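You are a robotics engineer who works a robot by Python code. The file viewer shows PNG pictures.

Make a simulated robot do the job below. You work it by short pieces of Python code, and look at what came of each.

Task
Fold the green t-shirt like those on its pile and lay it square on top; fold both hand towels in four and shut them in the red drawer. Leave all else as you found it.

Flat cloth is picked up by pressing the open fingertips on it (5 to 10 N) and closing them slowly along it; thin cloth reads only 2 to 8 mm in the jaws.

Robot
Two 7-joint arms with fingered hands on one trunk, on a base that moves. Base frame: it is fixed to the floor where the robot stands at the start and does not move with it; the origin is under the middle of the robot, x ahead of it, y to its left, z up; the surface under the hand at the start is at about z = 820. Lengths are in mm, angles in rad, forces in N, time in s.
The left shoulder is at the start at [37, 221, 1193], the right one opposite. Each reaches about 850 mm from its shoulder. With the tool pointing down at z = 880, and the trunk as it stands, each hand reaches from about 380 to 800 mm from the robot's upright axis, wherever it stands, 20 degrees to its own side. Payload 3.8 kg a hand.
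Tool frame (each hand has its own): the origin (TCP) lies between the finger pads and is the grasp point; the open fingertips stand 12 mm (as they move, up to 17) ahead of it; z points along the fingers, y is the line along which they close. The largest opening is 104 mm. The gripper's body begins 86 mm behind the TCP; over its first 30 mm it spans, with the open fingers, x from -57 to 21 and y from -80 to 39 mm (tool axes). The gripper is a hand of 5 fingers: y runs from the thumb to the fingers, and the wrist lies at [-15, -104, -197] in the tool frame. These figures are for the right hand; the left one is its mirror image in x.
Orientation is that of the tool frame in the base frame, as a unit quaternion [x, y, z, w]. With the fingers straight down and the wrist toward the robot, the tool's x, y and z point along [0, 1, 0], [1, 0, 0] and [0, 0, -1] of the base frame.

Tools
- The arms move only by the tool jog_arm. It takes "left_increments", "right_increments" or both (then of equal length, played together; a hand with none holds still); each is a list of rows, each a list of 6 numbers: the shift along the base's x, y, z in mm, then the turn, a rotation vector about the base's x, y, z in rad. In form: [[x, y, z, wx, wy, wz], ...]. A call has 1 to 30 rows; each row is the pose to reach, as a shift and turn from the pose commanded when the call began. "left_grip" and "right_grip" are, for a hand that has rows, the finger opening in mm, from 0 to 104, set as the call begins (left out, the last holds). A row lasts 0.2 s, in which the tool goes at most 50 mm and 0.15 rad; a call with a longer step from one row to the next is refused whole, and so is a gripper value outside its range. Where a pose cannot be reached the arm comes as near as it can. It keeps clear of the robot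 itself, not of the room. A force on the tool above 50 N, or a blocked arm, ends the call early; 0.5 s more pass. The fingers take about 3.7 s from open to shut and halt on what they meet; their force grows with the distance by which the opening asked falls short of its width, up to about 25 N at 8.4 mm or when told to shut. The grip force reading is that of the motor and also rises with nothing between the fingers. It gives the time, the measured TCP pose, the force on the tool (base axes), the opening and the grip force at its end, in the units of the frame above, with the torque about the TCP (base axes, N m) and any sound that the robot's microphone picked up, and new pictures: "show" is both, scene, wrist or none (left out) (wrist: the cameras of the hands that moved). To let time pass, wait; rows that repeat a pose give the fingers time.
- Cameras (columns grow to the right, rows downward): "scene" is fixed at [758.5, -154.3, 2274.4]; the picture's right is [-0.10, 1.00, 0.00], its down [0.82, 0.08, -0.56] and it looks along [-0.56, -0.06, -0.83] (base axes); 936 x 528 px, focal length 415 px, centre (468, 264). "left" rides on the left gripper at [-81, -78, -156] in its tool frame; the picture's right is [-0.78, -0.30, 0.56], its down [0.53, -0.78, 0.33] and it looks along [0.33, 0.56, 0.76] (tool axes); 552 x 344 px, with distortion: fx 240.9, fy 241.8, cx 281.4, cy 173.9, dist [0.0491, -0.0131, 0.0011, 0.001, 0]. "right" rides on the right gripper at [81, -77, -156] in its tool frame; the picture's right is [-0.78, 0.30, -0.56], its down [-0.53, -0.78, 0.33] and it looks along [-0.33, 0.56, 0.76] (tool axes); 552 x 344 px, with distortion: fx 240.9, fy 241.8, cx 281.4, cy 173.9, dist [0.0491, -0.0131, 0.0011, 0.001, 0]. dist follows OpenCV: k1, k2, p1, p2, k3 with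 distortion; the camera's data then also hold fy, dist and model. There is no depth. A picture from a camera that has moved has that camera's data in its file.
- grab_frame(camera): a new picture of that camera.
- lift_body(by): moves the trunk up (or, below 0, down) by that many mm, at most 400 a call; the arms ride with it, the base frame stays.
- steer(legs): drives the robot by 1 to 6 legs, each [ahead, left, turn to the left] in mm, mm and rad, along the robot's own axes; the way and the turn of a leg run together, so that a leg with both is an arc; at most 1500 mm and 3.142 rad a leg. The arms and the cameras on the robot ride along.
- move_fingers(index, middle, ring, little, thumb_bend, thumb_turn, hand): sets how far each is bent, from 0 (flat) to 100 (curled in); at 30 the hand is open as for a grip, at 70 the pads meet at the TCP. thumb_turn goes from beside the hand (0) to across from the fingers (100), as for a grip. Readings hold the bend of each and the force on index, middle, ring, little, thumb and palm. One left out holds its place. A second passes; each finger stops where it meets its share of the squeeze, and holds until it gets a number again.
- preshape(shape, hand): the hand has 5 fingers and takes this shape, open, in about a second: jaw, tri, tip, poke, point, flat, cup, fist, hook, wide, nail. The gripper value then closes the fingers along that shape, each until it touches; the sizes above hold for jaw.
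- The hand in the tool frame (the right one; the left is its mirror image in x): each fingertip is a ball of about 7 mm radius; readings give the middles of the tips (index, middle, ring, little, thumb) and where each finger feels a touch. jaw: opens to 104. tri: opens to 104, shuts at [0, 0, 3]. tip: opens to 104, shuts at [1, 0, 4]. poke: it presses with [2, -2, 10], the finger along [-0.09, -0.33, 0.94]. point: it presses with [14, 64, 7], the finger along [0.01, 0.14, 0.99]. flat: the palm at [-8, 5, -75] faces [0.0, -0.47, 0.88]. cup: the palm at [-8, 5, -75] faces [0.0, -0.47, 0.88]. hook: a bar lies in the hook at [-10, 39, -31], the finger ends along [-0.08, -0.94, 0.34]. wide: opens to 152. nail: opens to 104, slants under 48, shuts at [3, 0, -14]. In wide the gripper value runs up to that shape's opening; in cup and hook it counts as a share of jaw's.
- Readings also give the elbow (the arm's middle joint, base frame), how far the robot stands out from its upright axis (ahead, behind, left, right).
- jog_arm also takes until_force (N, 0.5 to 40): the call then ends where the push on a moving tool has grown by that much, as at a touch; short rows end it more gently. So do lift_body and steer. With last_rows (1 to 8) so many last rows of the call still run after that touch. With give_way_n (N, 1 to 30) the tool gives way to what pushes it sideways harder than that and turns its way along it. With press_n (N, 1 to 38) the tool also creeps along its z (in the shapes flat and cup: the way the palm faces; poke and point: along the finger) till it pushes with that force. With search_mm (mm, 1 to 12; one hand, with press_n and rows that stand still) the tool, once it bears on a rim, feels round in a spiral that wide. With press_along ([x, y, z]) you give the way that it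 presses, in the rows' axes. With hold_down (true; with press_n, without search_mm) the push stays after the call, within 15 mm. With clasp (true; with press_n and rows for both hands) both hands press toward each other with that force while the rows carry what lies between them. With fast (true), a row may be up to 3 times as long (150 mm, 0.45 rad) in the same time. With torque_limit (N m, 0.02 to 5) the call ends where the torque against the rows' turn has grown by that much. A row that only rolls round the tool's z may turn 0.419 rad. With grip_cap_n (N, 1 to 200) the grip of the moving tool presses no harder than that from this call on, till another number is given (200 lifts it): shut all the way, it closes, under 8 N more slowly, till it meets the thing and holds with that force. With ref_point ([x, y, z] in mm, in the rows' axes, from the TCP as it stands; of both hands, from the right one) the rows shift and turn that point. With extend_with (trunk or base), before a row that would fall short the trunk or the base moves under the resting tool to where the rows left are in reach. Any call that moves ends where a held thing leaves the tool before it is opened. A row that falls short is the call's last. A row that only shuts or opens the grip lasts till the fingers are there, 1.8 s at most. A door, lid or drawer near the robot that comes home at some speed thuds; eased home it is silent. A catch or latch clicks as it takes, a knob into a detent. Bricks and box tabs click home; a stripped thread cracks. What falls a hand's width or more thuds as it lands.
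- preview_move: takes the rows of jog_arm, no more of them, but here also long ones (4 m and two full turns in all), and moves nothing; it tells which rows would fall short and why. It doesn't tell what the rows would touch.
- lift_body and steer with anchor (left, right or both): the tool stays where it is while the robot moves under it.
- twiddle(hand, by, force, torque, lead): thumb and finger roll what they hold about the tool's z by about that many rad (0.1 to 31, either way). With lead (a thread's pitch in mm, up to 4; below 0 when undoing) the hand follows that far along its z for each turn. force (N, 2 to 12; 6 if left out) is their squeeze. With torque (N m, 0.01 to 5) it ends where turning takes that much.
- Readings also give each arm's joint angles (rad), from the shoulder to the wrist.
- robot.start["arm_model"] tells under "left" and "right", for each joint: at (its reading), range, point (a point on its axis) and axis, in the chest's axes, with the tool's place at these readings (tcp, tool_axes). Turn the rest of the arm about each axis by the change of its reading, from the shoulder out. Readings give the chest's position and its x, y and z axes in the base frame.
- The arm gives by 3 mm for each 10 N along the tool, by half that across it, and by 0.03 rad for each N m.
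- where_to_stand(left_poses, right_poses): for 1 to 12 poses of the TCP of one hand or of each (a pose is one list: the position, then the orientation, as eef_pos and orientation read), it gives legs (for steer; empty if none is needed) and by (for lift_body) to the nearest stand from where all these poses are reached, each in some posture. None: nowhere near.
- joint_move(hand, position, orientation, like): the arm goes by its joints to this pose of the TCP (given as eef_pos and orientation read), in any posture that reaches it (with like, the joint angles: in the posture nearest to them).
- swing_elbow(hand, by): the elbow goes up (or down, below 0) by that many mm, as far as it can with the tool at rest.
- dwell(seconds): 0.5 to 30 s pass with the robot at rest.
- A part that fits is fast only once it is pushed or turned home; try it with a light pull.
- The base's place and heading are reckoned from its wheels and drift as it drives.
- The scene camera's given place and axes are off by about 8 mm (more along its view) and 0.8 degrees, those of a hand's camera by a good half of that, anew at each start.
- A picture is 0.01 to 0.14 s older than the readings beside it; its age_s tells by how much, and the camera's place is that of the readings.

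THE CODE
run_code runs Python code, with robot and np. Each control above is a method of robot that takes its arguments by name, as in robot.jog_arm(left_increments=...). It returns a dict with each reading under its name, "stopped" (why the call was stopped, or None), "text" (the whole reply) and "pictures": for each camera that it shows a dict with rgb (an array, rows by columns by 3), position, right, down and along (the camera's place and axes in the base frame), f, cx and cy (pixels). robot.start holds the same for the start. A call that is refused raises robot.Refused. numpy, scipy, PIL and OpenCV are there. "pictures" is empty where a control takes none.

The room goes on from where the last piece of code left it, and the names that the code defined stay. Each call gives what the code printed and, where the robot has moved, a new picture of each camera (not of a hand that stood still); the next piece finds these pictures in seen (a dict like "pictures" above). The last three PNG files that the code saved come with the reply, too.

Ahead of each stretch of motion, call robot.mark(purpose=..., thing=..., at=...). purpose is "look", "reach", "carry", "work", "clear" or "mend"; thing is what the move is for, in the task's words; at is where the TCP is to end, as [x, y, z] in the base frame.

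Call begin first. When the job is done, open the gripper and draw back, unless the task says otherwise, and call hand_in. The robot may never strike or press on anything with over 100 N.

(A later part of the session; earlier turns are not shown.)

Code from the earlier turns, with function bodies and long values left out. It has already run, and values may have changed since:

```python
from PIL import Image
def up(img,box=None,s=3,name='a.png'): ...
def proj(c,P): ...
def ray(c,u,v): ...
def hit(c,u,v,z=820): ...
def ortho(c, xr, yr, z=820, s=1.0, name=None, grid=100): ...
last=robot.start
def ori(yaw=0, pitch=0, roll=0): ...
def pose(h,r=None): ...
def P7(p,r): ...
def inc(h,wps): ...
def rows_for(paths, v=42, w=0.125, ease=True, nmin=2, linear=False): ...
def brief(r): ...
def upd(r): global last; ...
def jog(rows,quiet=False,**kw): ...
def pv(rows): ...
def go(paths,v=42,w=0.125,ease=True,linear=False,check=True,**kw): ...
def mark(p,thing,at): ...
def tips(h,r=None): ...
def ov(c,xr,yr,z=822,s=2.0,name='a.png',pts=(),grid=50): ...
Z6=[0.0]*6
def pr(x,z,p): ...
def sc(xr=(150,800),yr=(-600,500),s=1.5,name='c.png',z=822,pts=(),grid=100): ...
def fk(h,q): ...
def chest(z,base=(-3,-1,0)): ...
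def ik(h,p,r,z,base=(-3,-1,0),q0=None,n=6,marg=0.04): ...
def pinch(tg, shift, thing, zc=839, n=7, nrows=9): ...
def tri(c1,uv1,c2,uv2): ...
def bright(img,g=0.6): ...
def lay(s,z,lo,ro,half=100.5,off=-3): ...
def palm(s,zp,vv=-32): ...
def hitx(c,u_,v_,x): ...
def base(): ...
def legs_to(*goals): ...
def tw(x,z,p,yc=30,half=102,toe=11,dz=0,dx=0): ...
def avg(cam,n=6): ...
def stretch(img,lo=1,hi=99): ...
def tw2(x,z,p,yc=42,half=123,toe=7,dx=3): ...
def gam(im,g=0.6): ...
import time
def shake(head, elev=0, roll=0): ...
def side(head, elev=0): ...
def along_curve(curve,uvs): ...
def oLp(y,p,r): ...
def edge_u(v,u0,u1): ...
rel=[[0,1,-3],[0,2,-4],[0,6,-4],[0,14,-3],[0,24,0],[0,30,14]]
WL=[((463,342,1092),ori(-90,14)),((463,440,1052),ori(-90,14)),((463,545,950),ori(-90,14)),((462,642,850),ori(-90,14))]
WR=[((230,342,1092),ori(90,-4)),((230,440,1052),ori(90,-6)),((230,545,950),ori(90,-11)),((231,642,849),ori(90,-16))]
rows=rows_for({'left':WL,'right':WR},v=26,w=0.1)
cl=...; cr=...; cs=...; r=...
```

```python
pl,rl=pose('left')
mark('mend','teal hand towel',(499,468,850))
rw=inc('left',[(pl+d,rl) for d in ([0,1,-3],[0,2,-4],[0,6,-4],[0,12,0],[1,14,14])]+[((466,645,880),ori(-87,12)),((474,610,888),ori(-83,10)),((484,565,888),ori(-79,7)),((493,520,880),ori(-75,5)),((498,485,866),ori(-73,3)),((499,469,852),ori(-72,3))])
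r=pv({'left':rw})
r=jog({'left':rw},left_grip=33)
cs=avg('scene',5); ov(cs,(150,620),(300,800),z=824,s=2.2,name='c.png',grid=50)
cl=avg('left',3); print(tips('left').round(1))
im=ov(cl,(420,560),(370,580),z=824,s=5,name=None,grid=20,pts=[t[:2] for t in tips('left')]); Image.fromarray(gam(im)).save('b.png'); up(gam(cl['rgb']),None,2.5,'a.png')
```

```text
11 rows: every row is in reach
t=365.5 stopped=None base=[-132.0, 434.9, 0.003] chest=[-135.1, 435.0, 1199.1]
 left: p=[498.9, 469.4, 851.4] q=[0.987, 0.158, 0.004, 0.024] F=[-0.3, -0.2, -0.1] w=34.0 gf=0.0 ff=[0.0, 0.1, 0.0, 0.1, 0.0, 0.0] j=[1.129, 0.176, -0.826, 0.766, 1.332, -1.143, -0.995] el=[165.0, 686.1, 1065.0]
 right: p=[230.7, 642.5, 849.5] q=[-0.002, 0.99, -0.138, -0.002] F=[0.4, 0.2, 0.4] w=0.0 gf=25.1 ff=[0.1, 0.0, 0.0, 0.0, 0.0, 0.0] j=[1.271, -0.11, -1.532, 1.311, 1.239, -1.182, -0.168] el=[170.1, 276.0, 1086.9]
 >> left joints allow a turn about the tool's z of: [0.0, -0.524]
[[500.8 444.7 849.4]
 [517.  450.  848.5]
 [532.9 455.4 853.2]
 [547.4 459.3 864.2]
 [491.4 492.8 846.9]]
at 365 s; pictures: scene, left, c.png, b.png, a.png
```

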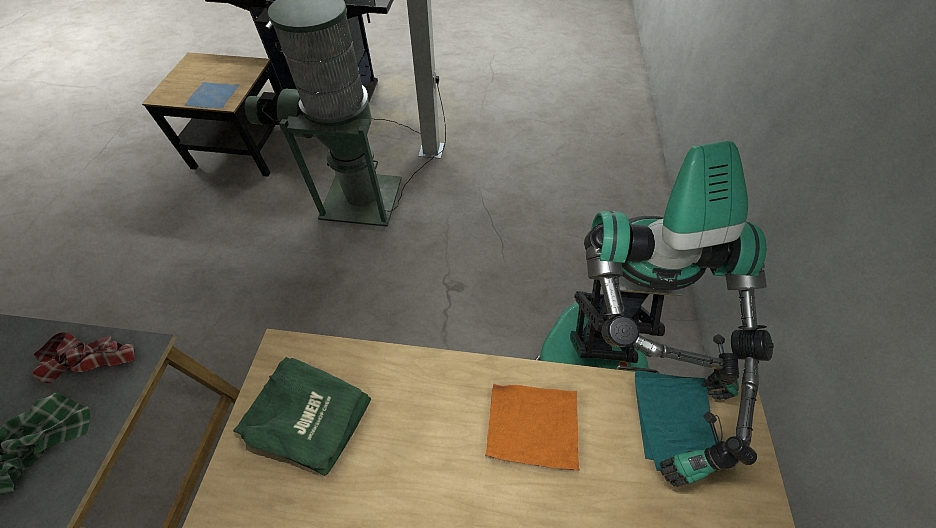

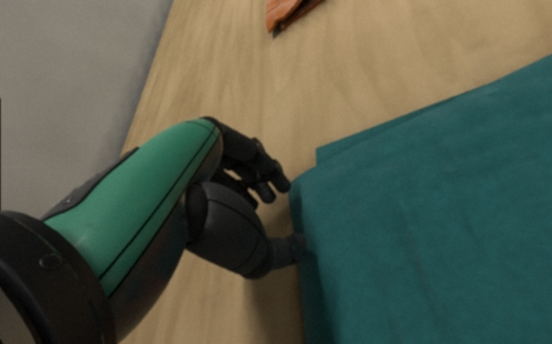

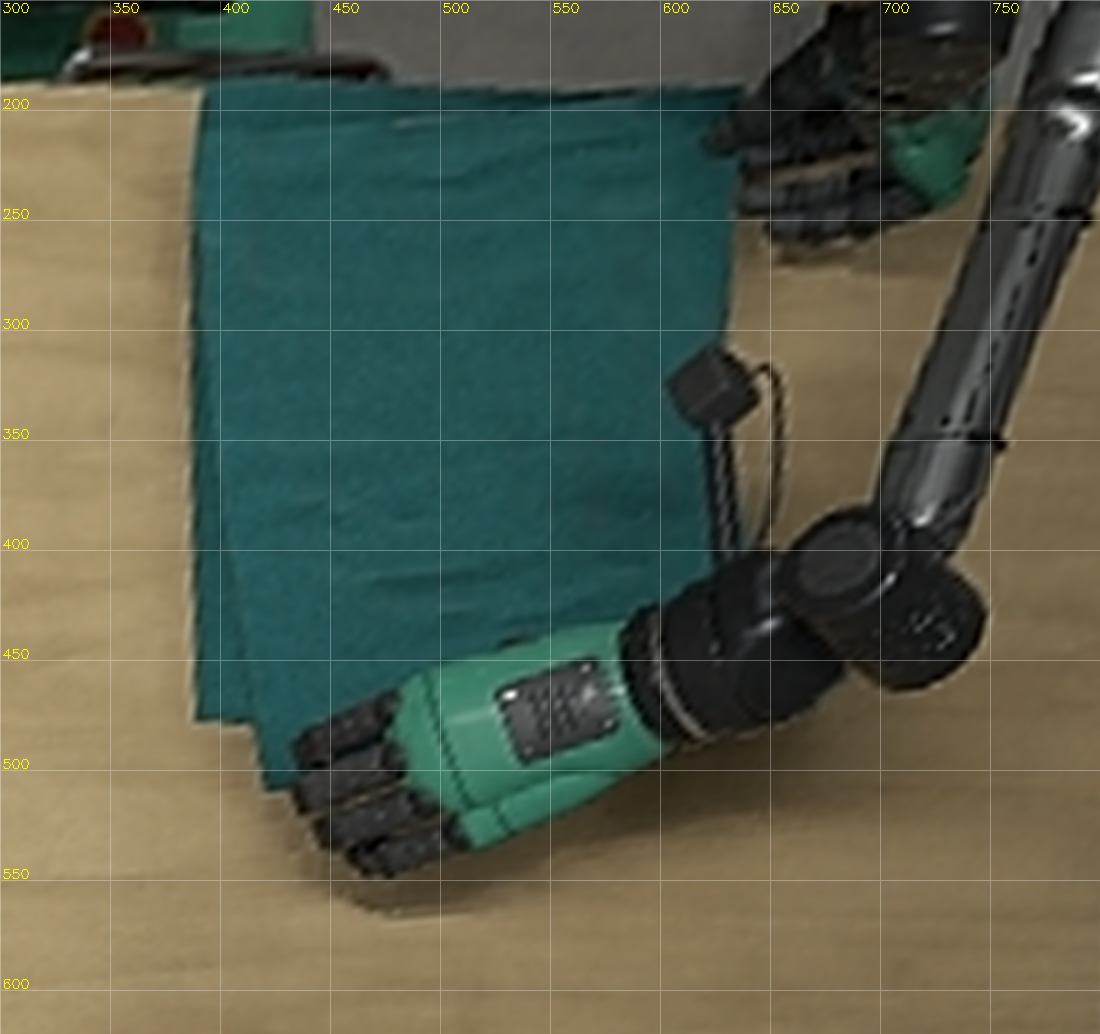

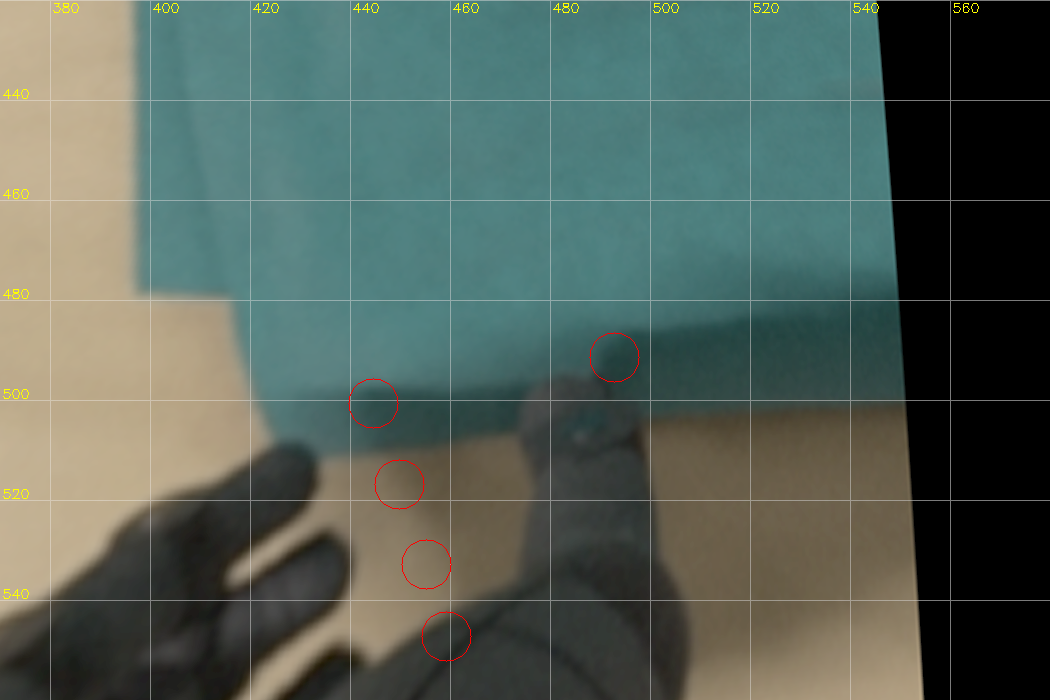

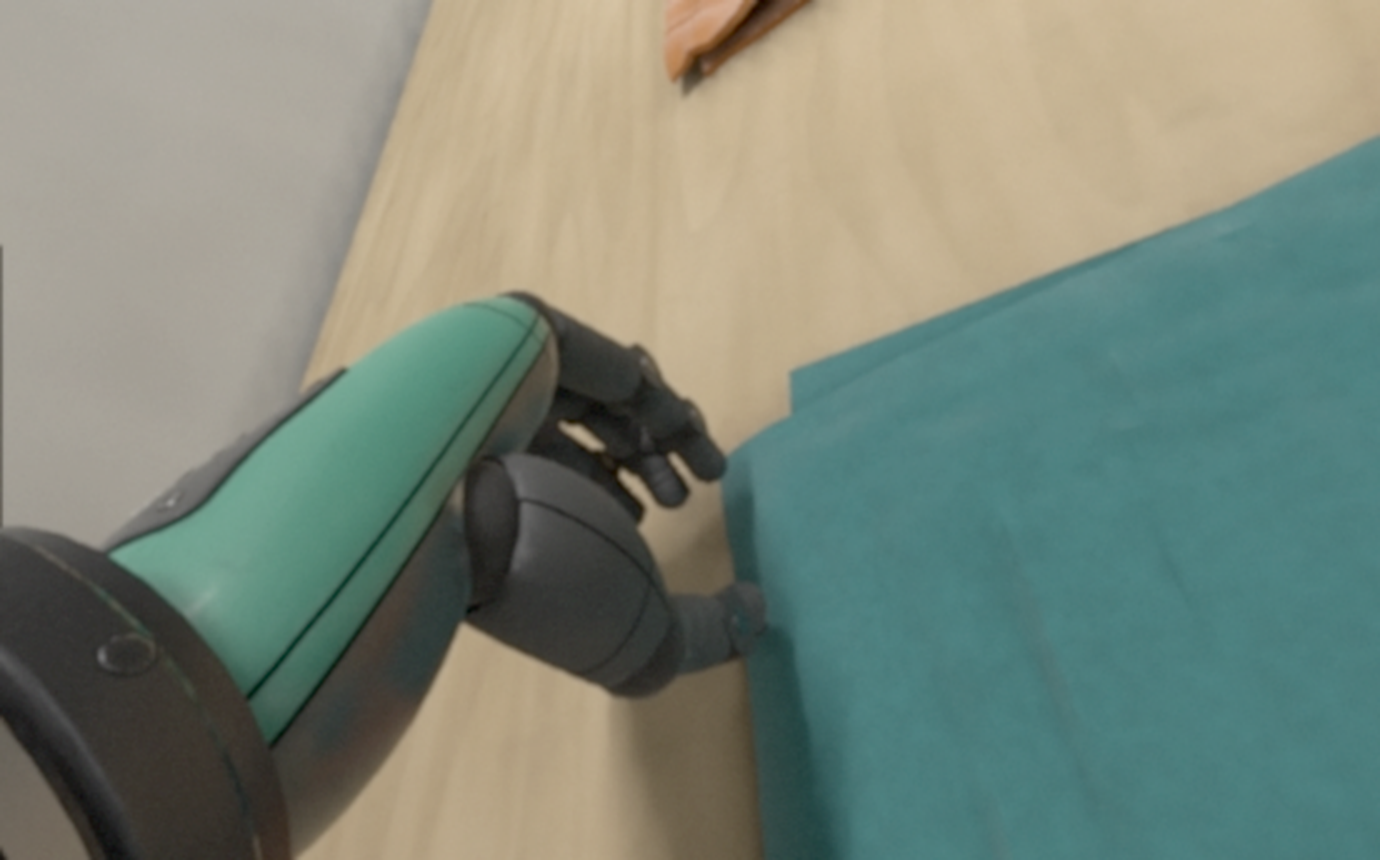

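```python
r=pinch({'left':((496,469),ori(-78,3))},{'left':(-3,14)},'teal hand towel',nrows=6,n=7)
print(tips('left').round(1))
cl=avg('left',2); up(gam(cl['rgb']),(160,80,460,320),4,'a.png')
```

```text
left touch [496.2, 469.3, 835.5] [-0.6, 0.1, 6.0]
t=370.5 stopped=None base=[-132.0, 434.9, 0.003] chest=[-135.5, 435.2, 1199.4]
 left: p=[493.1, 483.2, 834.3] q=[0.994, 0.104, 0.006, 0.028] F=[0.1, 0.6, 4.8] w=0.0 gf=24.7 ff=[0.1, 0.0, 0.1, 0.0, 0.0, 0.0] j=[1.215, 0.211, -1.082, 0.654, 1.655, -1.105, -1.194] el=[173.1, 692.0, 1083.0]
 right: p=[230.2, 642.5, 849.6] q=[-0.002, 0.99, -0.138, -0.002] F=[0.1, 0.3, 0.5] w=0.0 gf=25.0 ff=[0.1, 0.0, 0.0, 0.0, 0.0, 0.0] j=[1.269, -0.11, -1.532, 1.311, 1.239, -1.182, -0.168] el=[170.1, 276.0, 1086.9]
 >> left joints allow a turn about the tool's z of: [0.0, -1.047]
[[488.1 478.3 830. ]
 [502.8 485.7 830. ]
 [520.2 489.  833.1]
 [535.4 491.  846.2]
 [493.3 485.2 831.8]]
at 371 s; pictures: scene, left, a.png
```

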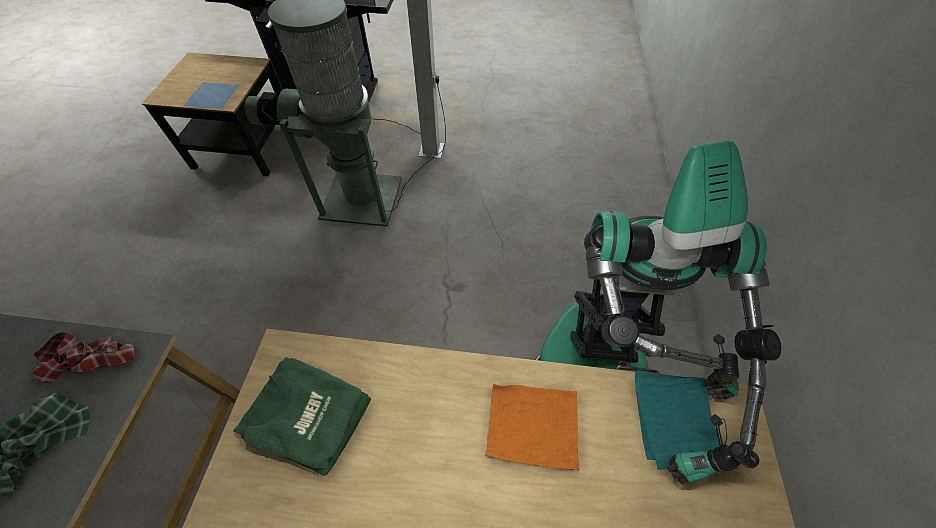

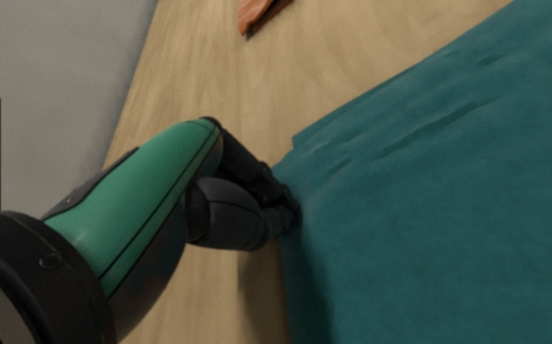

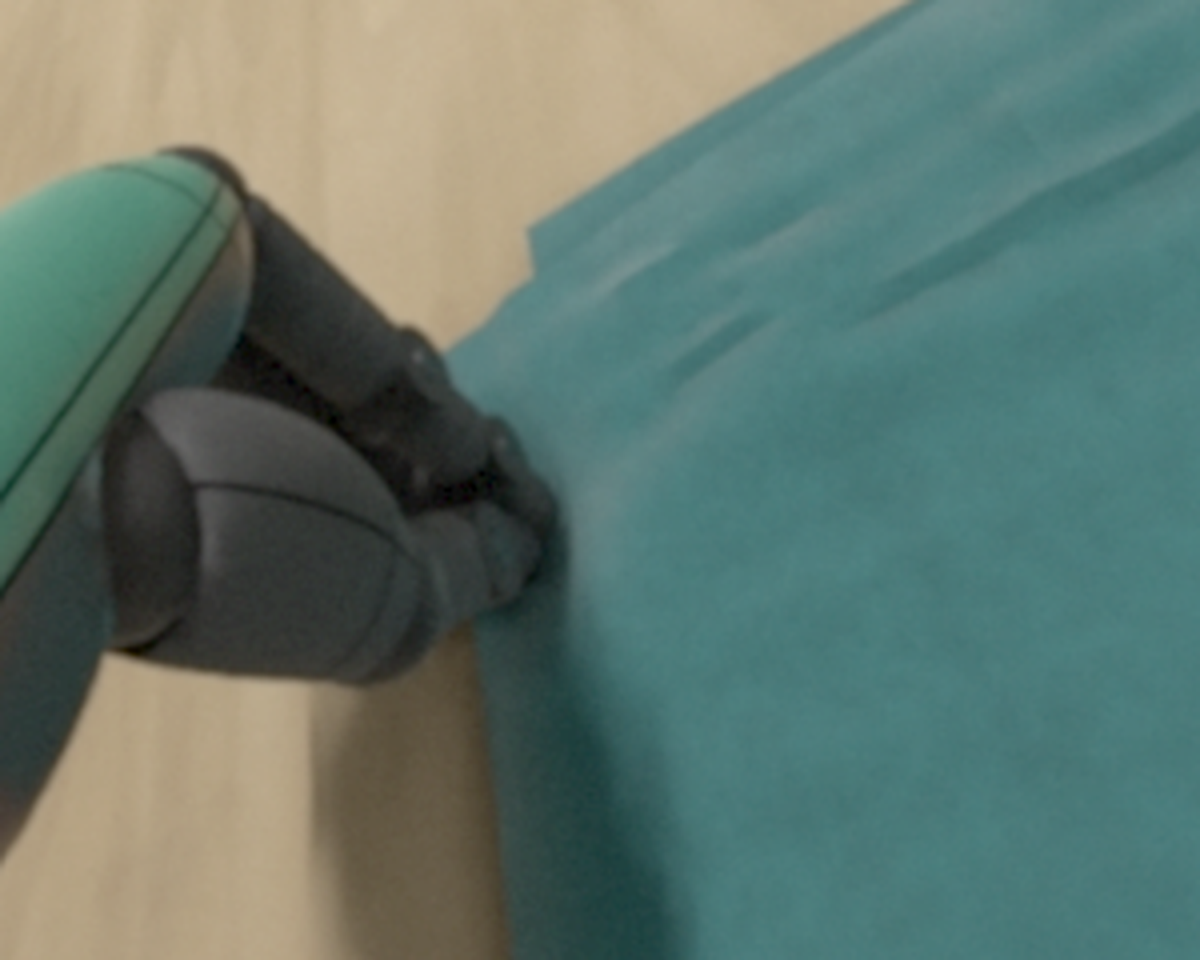

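```python
for s in (5,-5): print(s,ori(-85,0,s).apply([0,0,1]).round(2))
sg=5 if ori(-85,0,5).apply([0,0,1])[0]>0 else -5
o=ori(-85,-0.5,sg); pl,rl=pose('left')
mark('mend','teal hand towel',(499,471,834))
r=jog({'left':inc('left',[(pl+[0,0,8],rl),((496,478,846),ori(-81,1,sg/2)),((499,472,846),o),((499,472,845),o),((499,472,844),o),((499,472,842),o)])},left_grip=36)
cl=avg('left',3); print(tips('left').round(1))
im=ov(cl,(420,560),(370,580),z=824,s=5,name=None,grid=20,pts=[t[:2] for t in tips('left')]); Image.fromarray(gam(im)).save('b.png')
```

```text
5 [ 0.09  0.01 -1.  ]
-5 [-0.09 -0.01 -1.  ]
t=372.1 stopped=None base=[-132.0, 434.9, 0.003] chest=[-134.8, 434.8, 1199.6]
 left: p=[498.2, 471.6, 839.2] q=[0.998, 0.044, 0.041, -0.006] F=[-0.2, -0.1, 0.2] w=35.9 gf=0.0 ff=[0.1, 0.0, 0.0, 0.0, 0.1, 0.0] j=[1.258, 0.147, -1.108, 0.597, 1.607, -1.133, -1.288] el=[178.0, 673.0, 1092.9]
 right: p=[230.6, 642.2, 849.5] q=[-0.002, 0.99, -0.138, -0.002] F=[-0.2, 0.5, 0.5] w=0.0 gf=25.3 ff=[0.0, 0.1, 0.0, 0.0, 0.0, 0.0] j=[1.269, -0.11, -1.532, 1.311, 1.239, -1.182, -0.168] el=[170.1, 276.0, 1086.9]
 >> left joints allow a turn about the tool's z of: [0.0, -0.873]
[[494.5 446.4 835. ]
 [512.  447.3 836. ]
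 [528.6 448.4 841.4]
 [541.4 447.4 854. ]
 [496.1 498.3 836.4]]
at 372 s; pictures: scene, left, b.png
```

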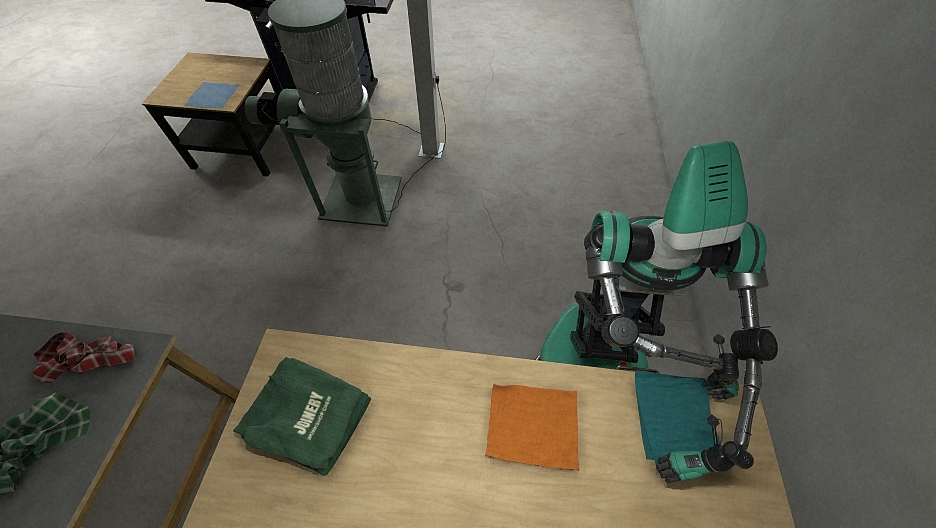

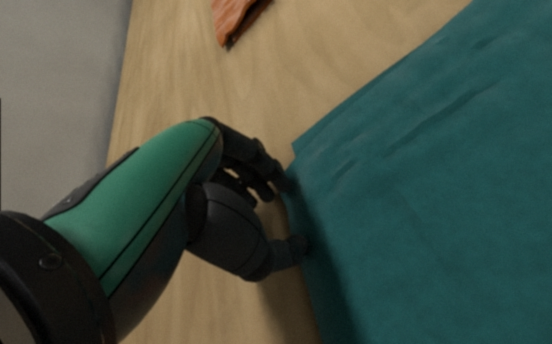

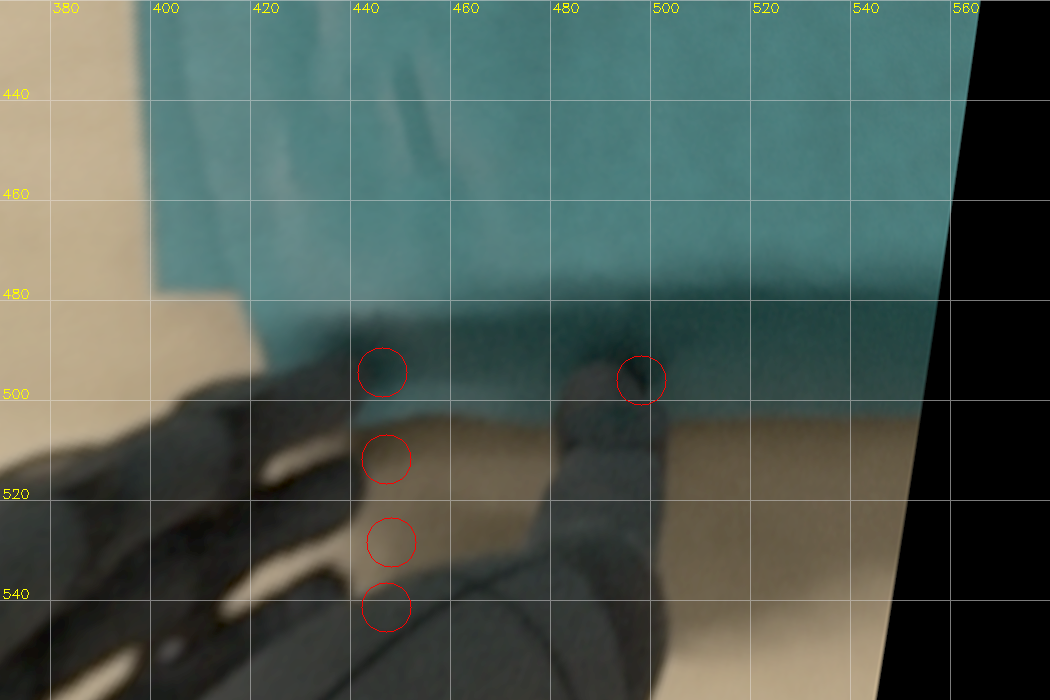

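```python
r=jog({'left':[Z6]*5},press_n=7,quiet=True); print(last['left_eef_pos'],last['left_ft_force'],tips('left').round(1))
mark('mend','teal hand towel',last['left_eef_pos'])
r=jog({'left':[Z6]*11},press_n=7,left_grip=0)
print(tips('left').round(1))
cl=avg('left',2); up(gam(cl['rgb']),(160,80,460,320),4,'a.png')
```

```text
[498.5, 470.5, 833.4] [-1.6, -0.1, 6.9] [[495.4 445.9 829.3]
 [512.3 446.2 830.3]
 [528.9 447.3 835.7]
 [541.7 446.3 848.2]
 [496.4 497.2 830.6]]
t=377.4 stopped=None base=[-132.0, 434.9, 0.003] chest=[-135.8, 435.0, 1199.0]
 left: p=[499.4, 471.5, 834.2] q=[0.998, 0.044, 0.041, -0.005] F=[-1.6, 1.2, 6.6] w=0.0 gf=24.9 ff=[0.1, 0.1, 0.0, 0.1, 0.0, 0.0] j=[1.304, 0.141, -1.267, 0.548, 1.775, -1.086, -1.326] el=[182.0, 669.0, 1101.0]
 right: p=[229.9, 642.2, 849.7] q=[-0.002, 0.99, -0.138, -0.002] F=[0.1, 0.3, 0.4] w=0.0 gf=25.0 ff=[0.0, 0.1, 0.1, 0.0, 0.1, 0.0] j=[1.271, -0.11, -1.532, 1.312, 1.239, -1.183, -0.168] el=[170.1, 276.0, 1086.9]
 >> left joints allow a turn about the tool's z of: [0.0, -1.047]
[[494.4 465.1 828.8]
 [510.3 475.6 833.3]
 [527.  473.7 836.5]
 [540.5 472.7 850.1]
 [499.5 478.6 831.8]]
at 377 s; pictures: scene, left, a.png
```

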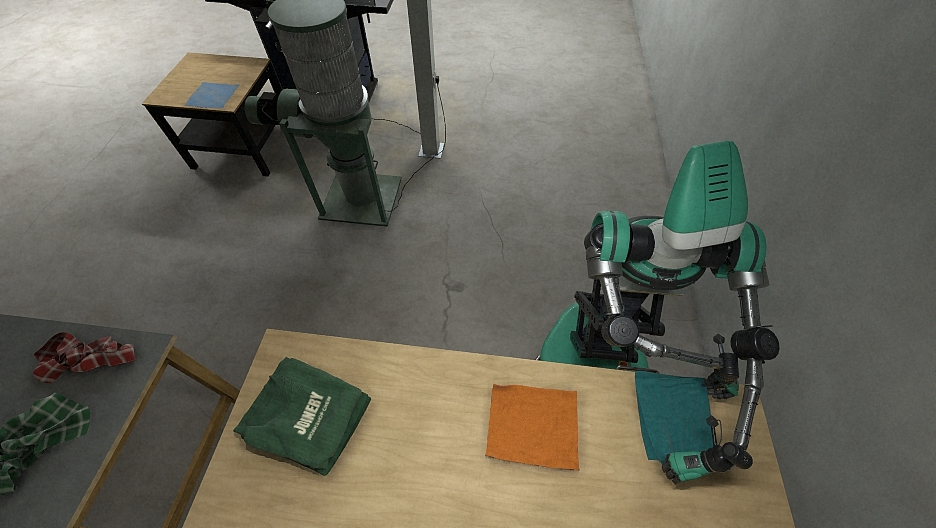

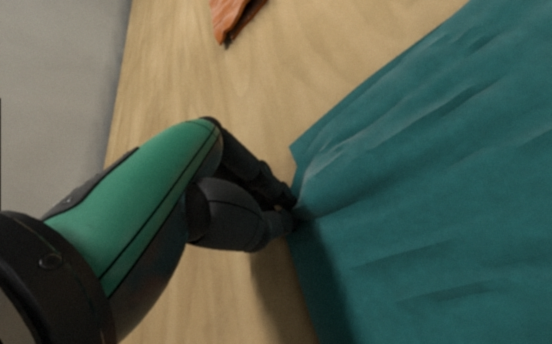

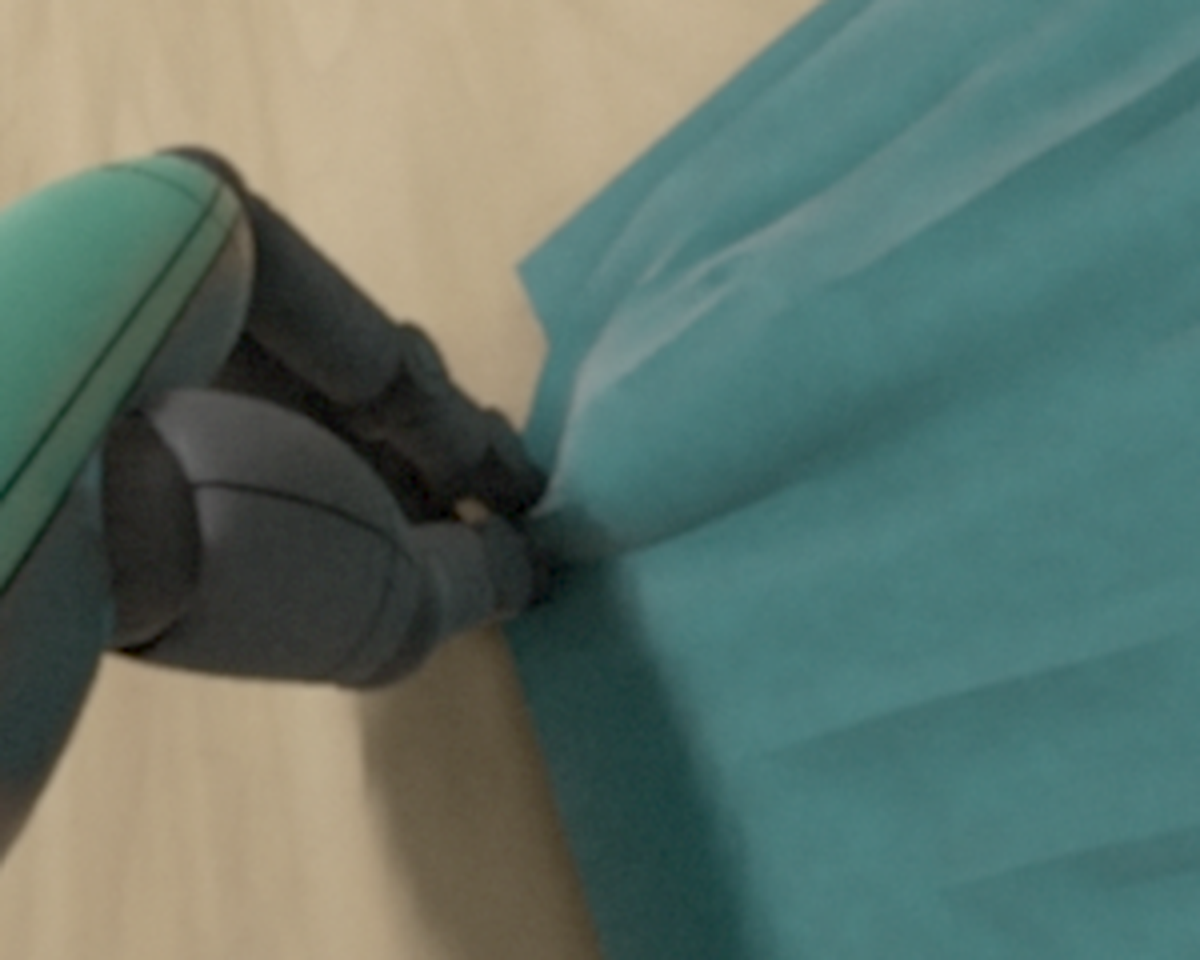

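```python
mark('mend','teal hand towel',(472,452,848))
r=go({'left':[((496,470,868),ori(-85,0,4)),((478,458,880),ori(-86,0,2)),((471,450,852),ori(-87,-3,0))]},v=12,w=0.06)
cs=avg('scene',5); ov(cs,(150,620),(300,800),z=824,s=2.2,name='c.png',grid=50)
cl=avg('left',3); up(gam(cl['rgb']),None,2.5,'a.png')
```

```text
t=379.6 stopped=None base=[-132.0, 434.9, 0.003] chest=[-134.8, 434.9, 1199.1]
 left: p=[470.8, 449.7, 848.7] q=[0.999, 0.028, -0.001, -0.025] F=[-0.1, -0.1, 0.6] w=0.0 gf=24.6 ff=[0.0, 0.1, 0.1, 0.0, 0.1, 0.1] j=[1.314, 0.159, -1.281, 0.682, 1.723, -1.164, -1.168] el=[181.9, 675.1, 1104.1]
 right: p=[230.7, 642.1, 849.6] q=[-0.002, 0.99, -0.138, -0.002] F=[0.3, 0.3, 0.6] w=0.0 gf=24.9 ff=[0.0, 0.1, 0.0, 0.0, 0.0, 0.1] j=[1.271, -0.11, -1.532, 1.312, 1.239, -1.183, -0.168] el=[170.9, 275.9, 1086.9]
 >> left joints allow a turn about the tool's z of: [0.0, -0.873]
at 380 s; pictures: scene, left, c.png, a.png
```

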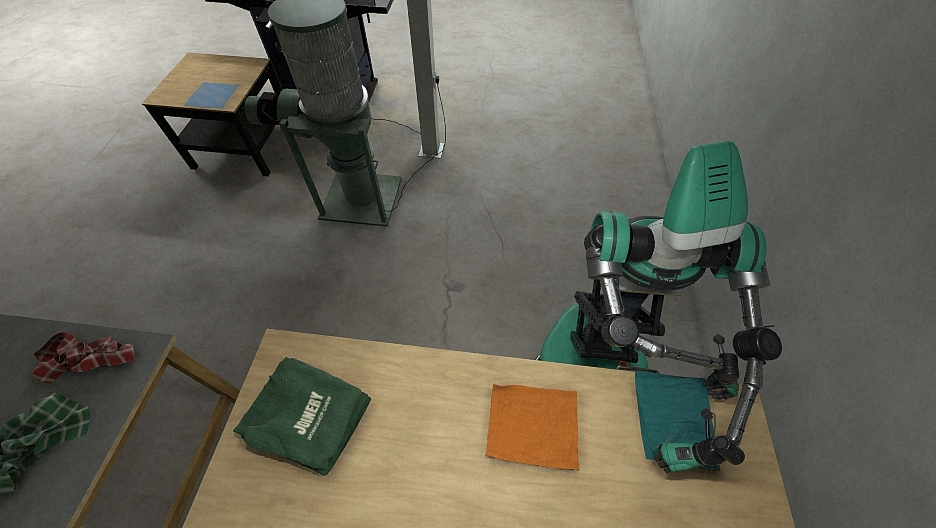

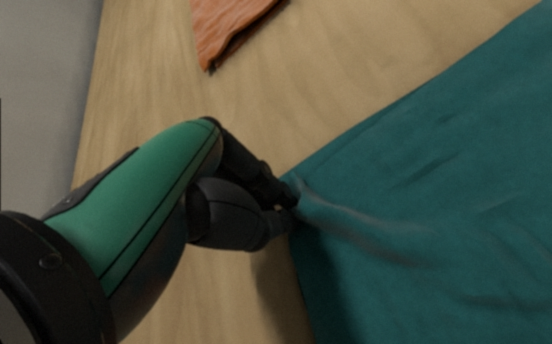

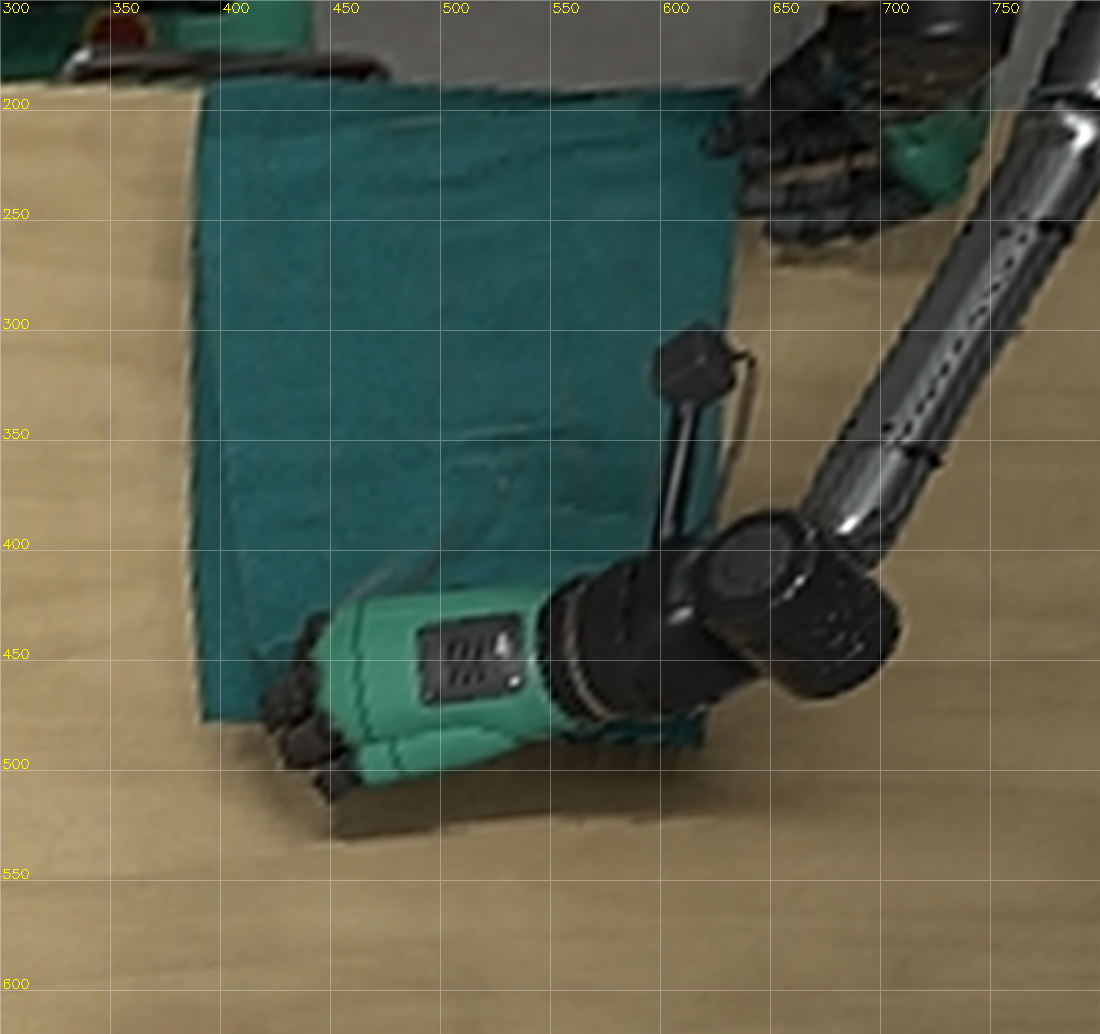

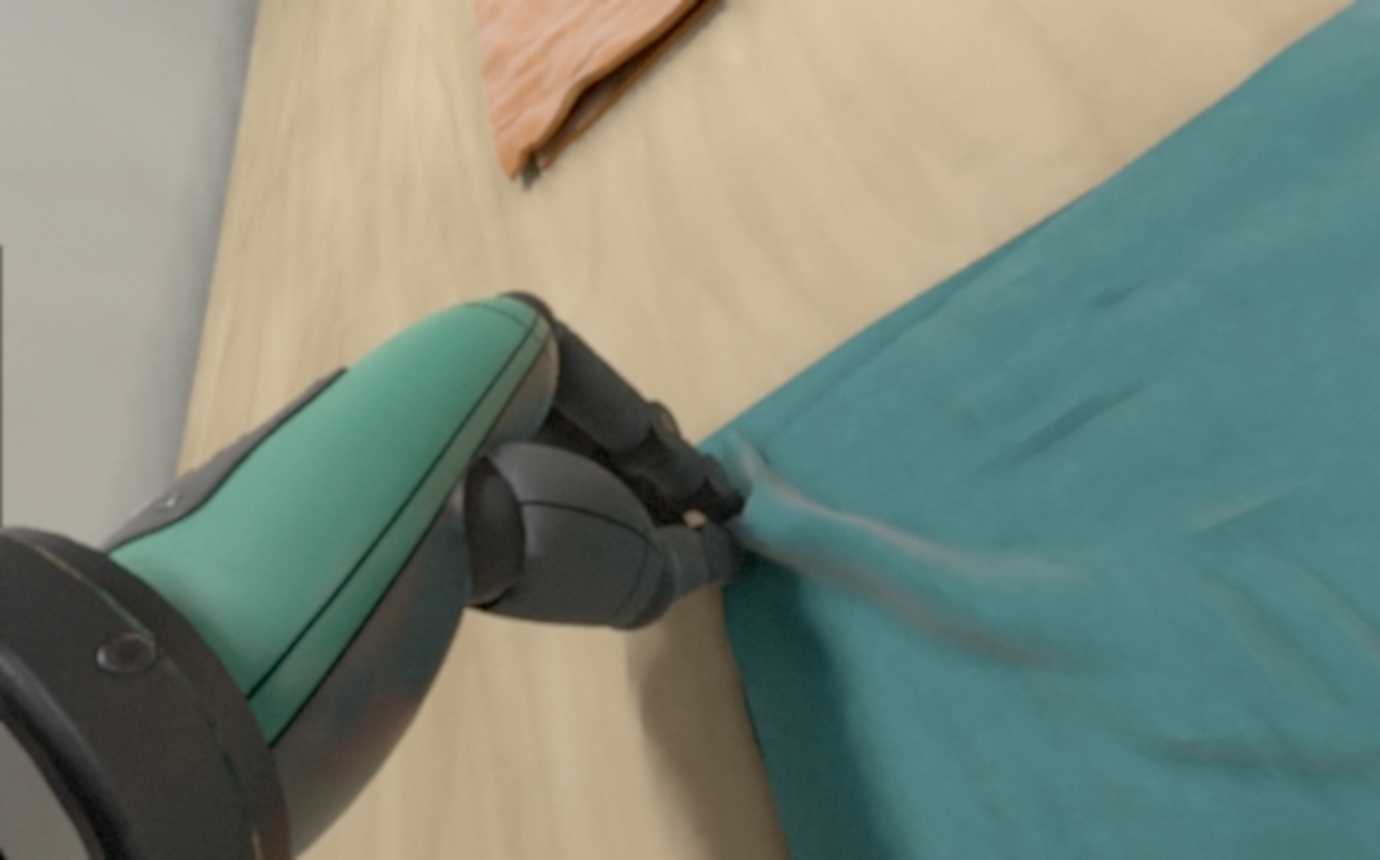

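```python
mark('clear','teal hand towel',(470,395,890))
rl_=[[0,-3,-3],[0,-8,-5],[0,-18,-6],[0,-32,-6],[0,-46,-4],[0,-55,12],[-8,-56,45]]
rr_=[[0,1,-3],[0,2,-4],[0,6,-4],[0,14,-3],[0,24,0],[0,30,14],[-2,26,45]]
rw={'left':[d+[0,0,0] for d in rl_],'right':[d+[0,0,0] for d in rr_]}
r=pv(rw); r=jog(rw,left_grip=30,right_grip=34)
cs=avg('scene',5); ov(cs,(150,620),(300,800),z=824,s=2.2,name='c.png',grid=50)
cl=avg('left',2); cr=avg('right',2); Image.fromarray(gam(np.hstack([cl['rgb'],cr['rgb']]))).resize((1656,516),Image.LANCZOS).save('a.png')
```

```text
7 rows: every row is in reach
t=382.4 stopped=stopped in row 5 (left hand): the arm was blocked (arm near the other arm); the commanded pose is now the measured one base=[-132.0, 434.9, 0.003] chest=[-134.8, 435.2, 1199.3]
 left: p=[471.6, 425.4, 842.6] q=[0.999, 0.027, 0.002, -0.026] F=[0.0, -0.1, 0.4] w=32.2 gf=0.0 ff=[0.1, 0.1, 0.0, 0.1, 0.0, 0.0] j=[1.607, 0.016, -2.253, 0.593, 2.777, -0.935, -1.372] el=[195.0, 637.9, 1161.2]
 right: p=[231.3, 652.6, 845.0] q=[-0.002, 0.99, -0.138, -0.002] F=[-0.2, 0.5, 0.6] w=32.2 gf=0.0 ff=[0.1, 0.1, 0.0, 0.1, 0.1, 0.0] j=[1.26, -0.148, -1.534, 1.257, 1.234, -1.176, -0.182] el=[167.1, 286.9, 1086.0]
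 >> left joints allow a turn about the tool's z of: [0.0, -0.524]
 >> right joints allow a turn about the tool's z of: [0.349, -0.698]
 >> stops so far: 1
 >> stopped in row 5 (left hand): the arm was blocked (arm near the other arm); the commanded pose is now the measured one
at 382 s; pictures: scene, right, left, c.png, a.png
```

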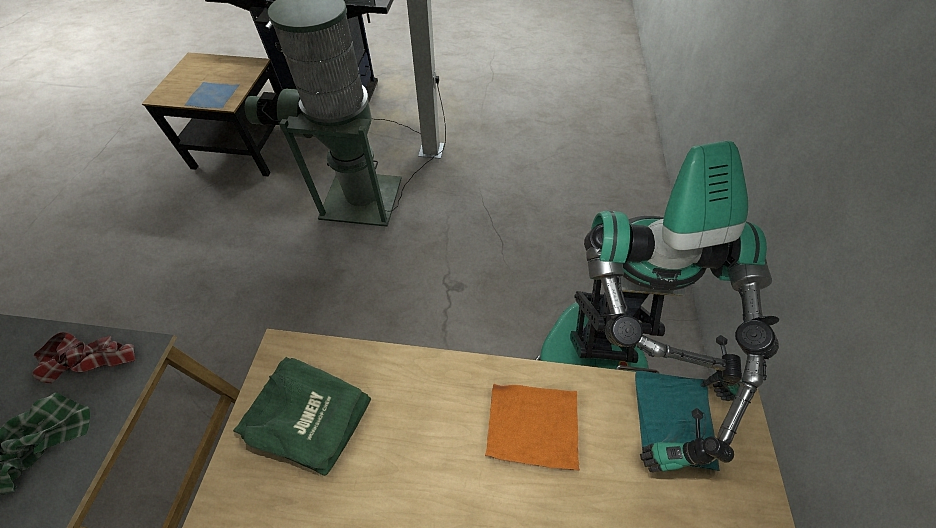

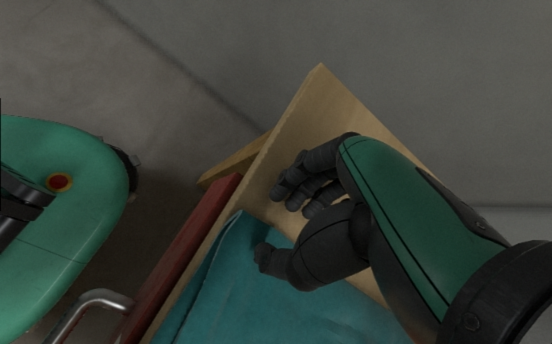

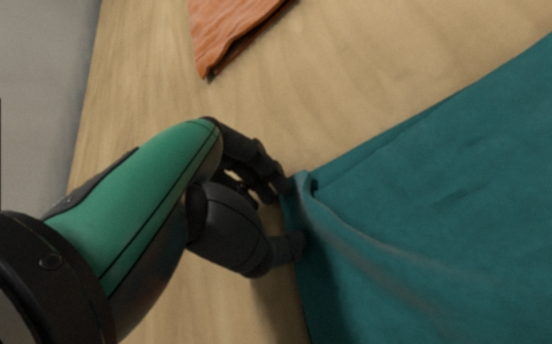

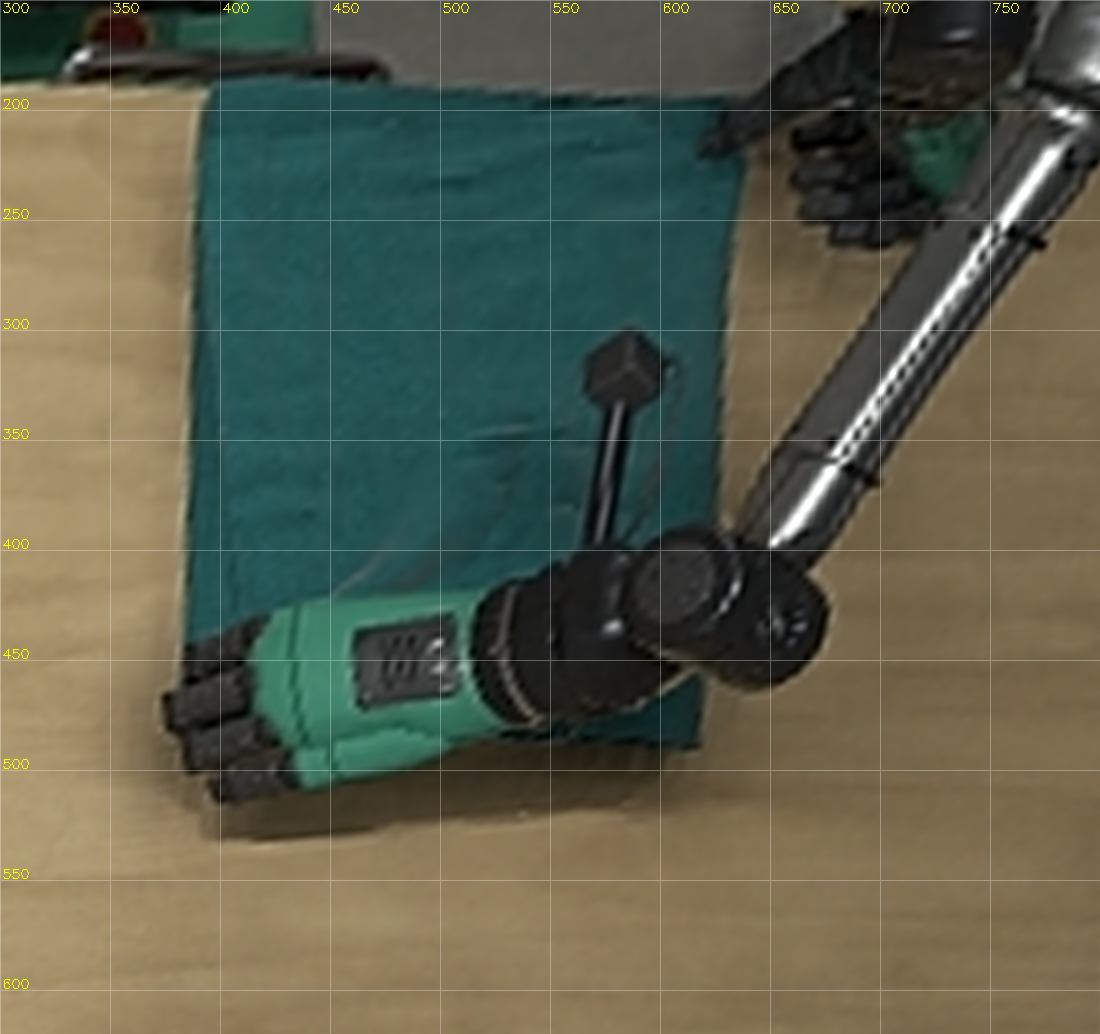

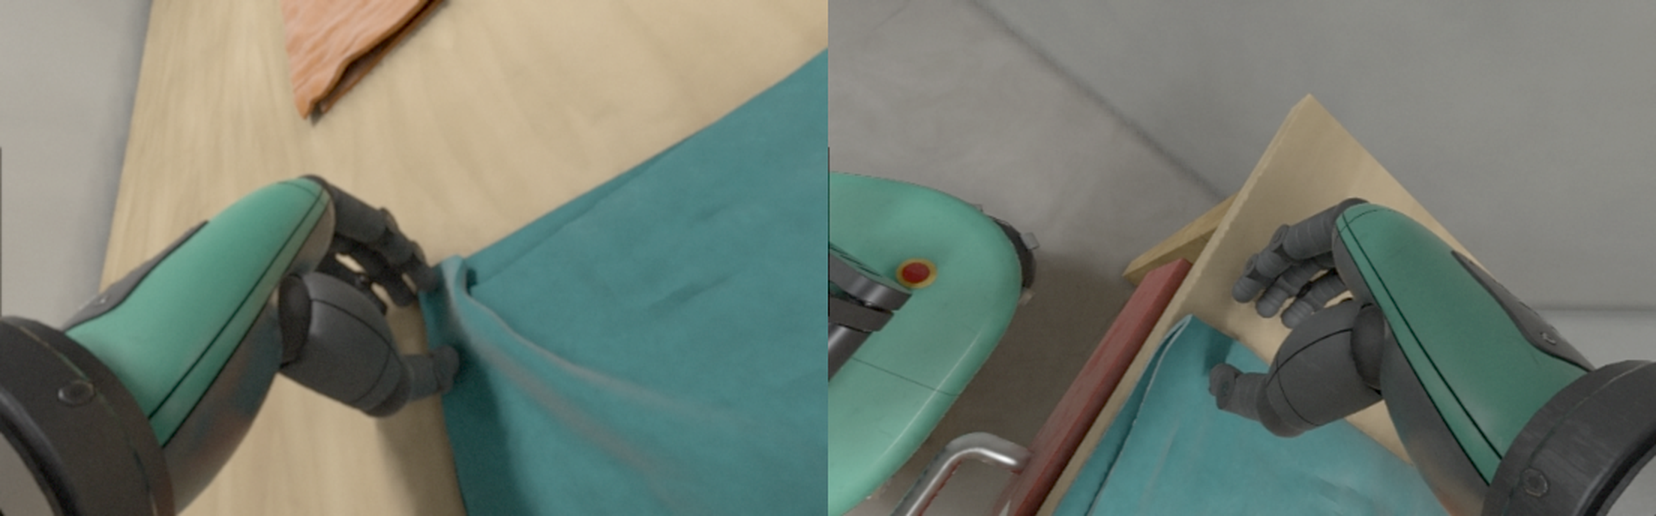

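```python
mark('clear','teal hand towel',(400,640,980))
paths={'left':[((470,440,885),ori(-84,0)),((445,540,945),ori(-55,6)),((400,640,985),ori(-15,10))],
       'right':[((233,610,868),ori(86,-12)),((255,490,905),ori(50,6)),((335,415,935),ori(3,25))]}
r=go(paths,v=36,w=0.125)
cs=avg('scene',6); ov(cs,(150,560),(330,720),z=824,s=3,name='c.png',grid=50)
```

```text
t=386.1 stopped=None base=[-132.1, 434.9, 0.003] chest=[-135.4, 435.2, 1199.8]
 left: p=[399.4, 640.3, 985.1] q=[0.789, 0.608, 0.053, 0.069] F=[-0.2, -0.7, -0.6] w=28.5 gf=0.0 ff=[0.1, 0.0, 0.0, 0.0, 0.0, 0.0] j=[2.072, 1.148, -2.136, 2.066, 0.949, -0.726, 0.983] el=[41.0, 912.0, 1239.0]
 right: p=[334.3, 414.4, 935.9] q=[0.672, 0.708, 0.157, 0.149] F=[0.1, 0.2, 0.9] w=32.2 gf=0.0 ff=[0.1, 0.0, 0.0, 0.1, 0.0, 0.0] j=[0.929, 0.618, -1.325, 2.211, -0.089, -1.513, 1.346] el=[99.0, 68.1, 1031.1]
 >> left joints allow a turn about the tool's z of: [0.349, -2.443]
 >> right joints allow a turn about the tool's z of: [1.222, -4.712]
 >> stops so far: 1
at 386 s; pictures: scene, right, left, c.png
```

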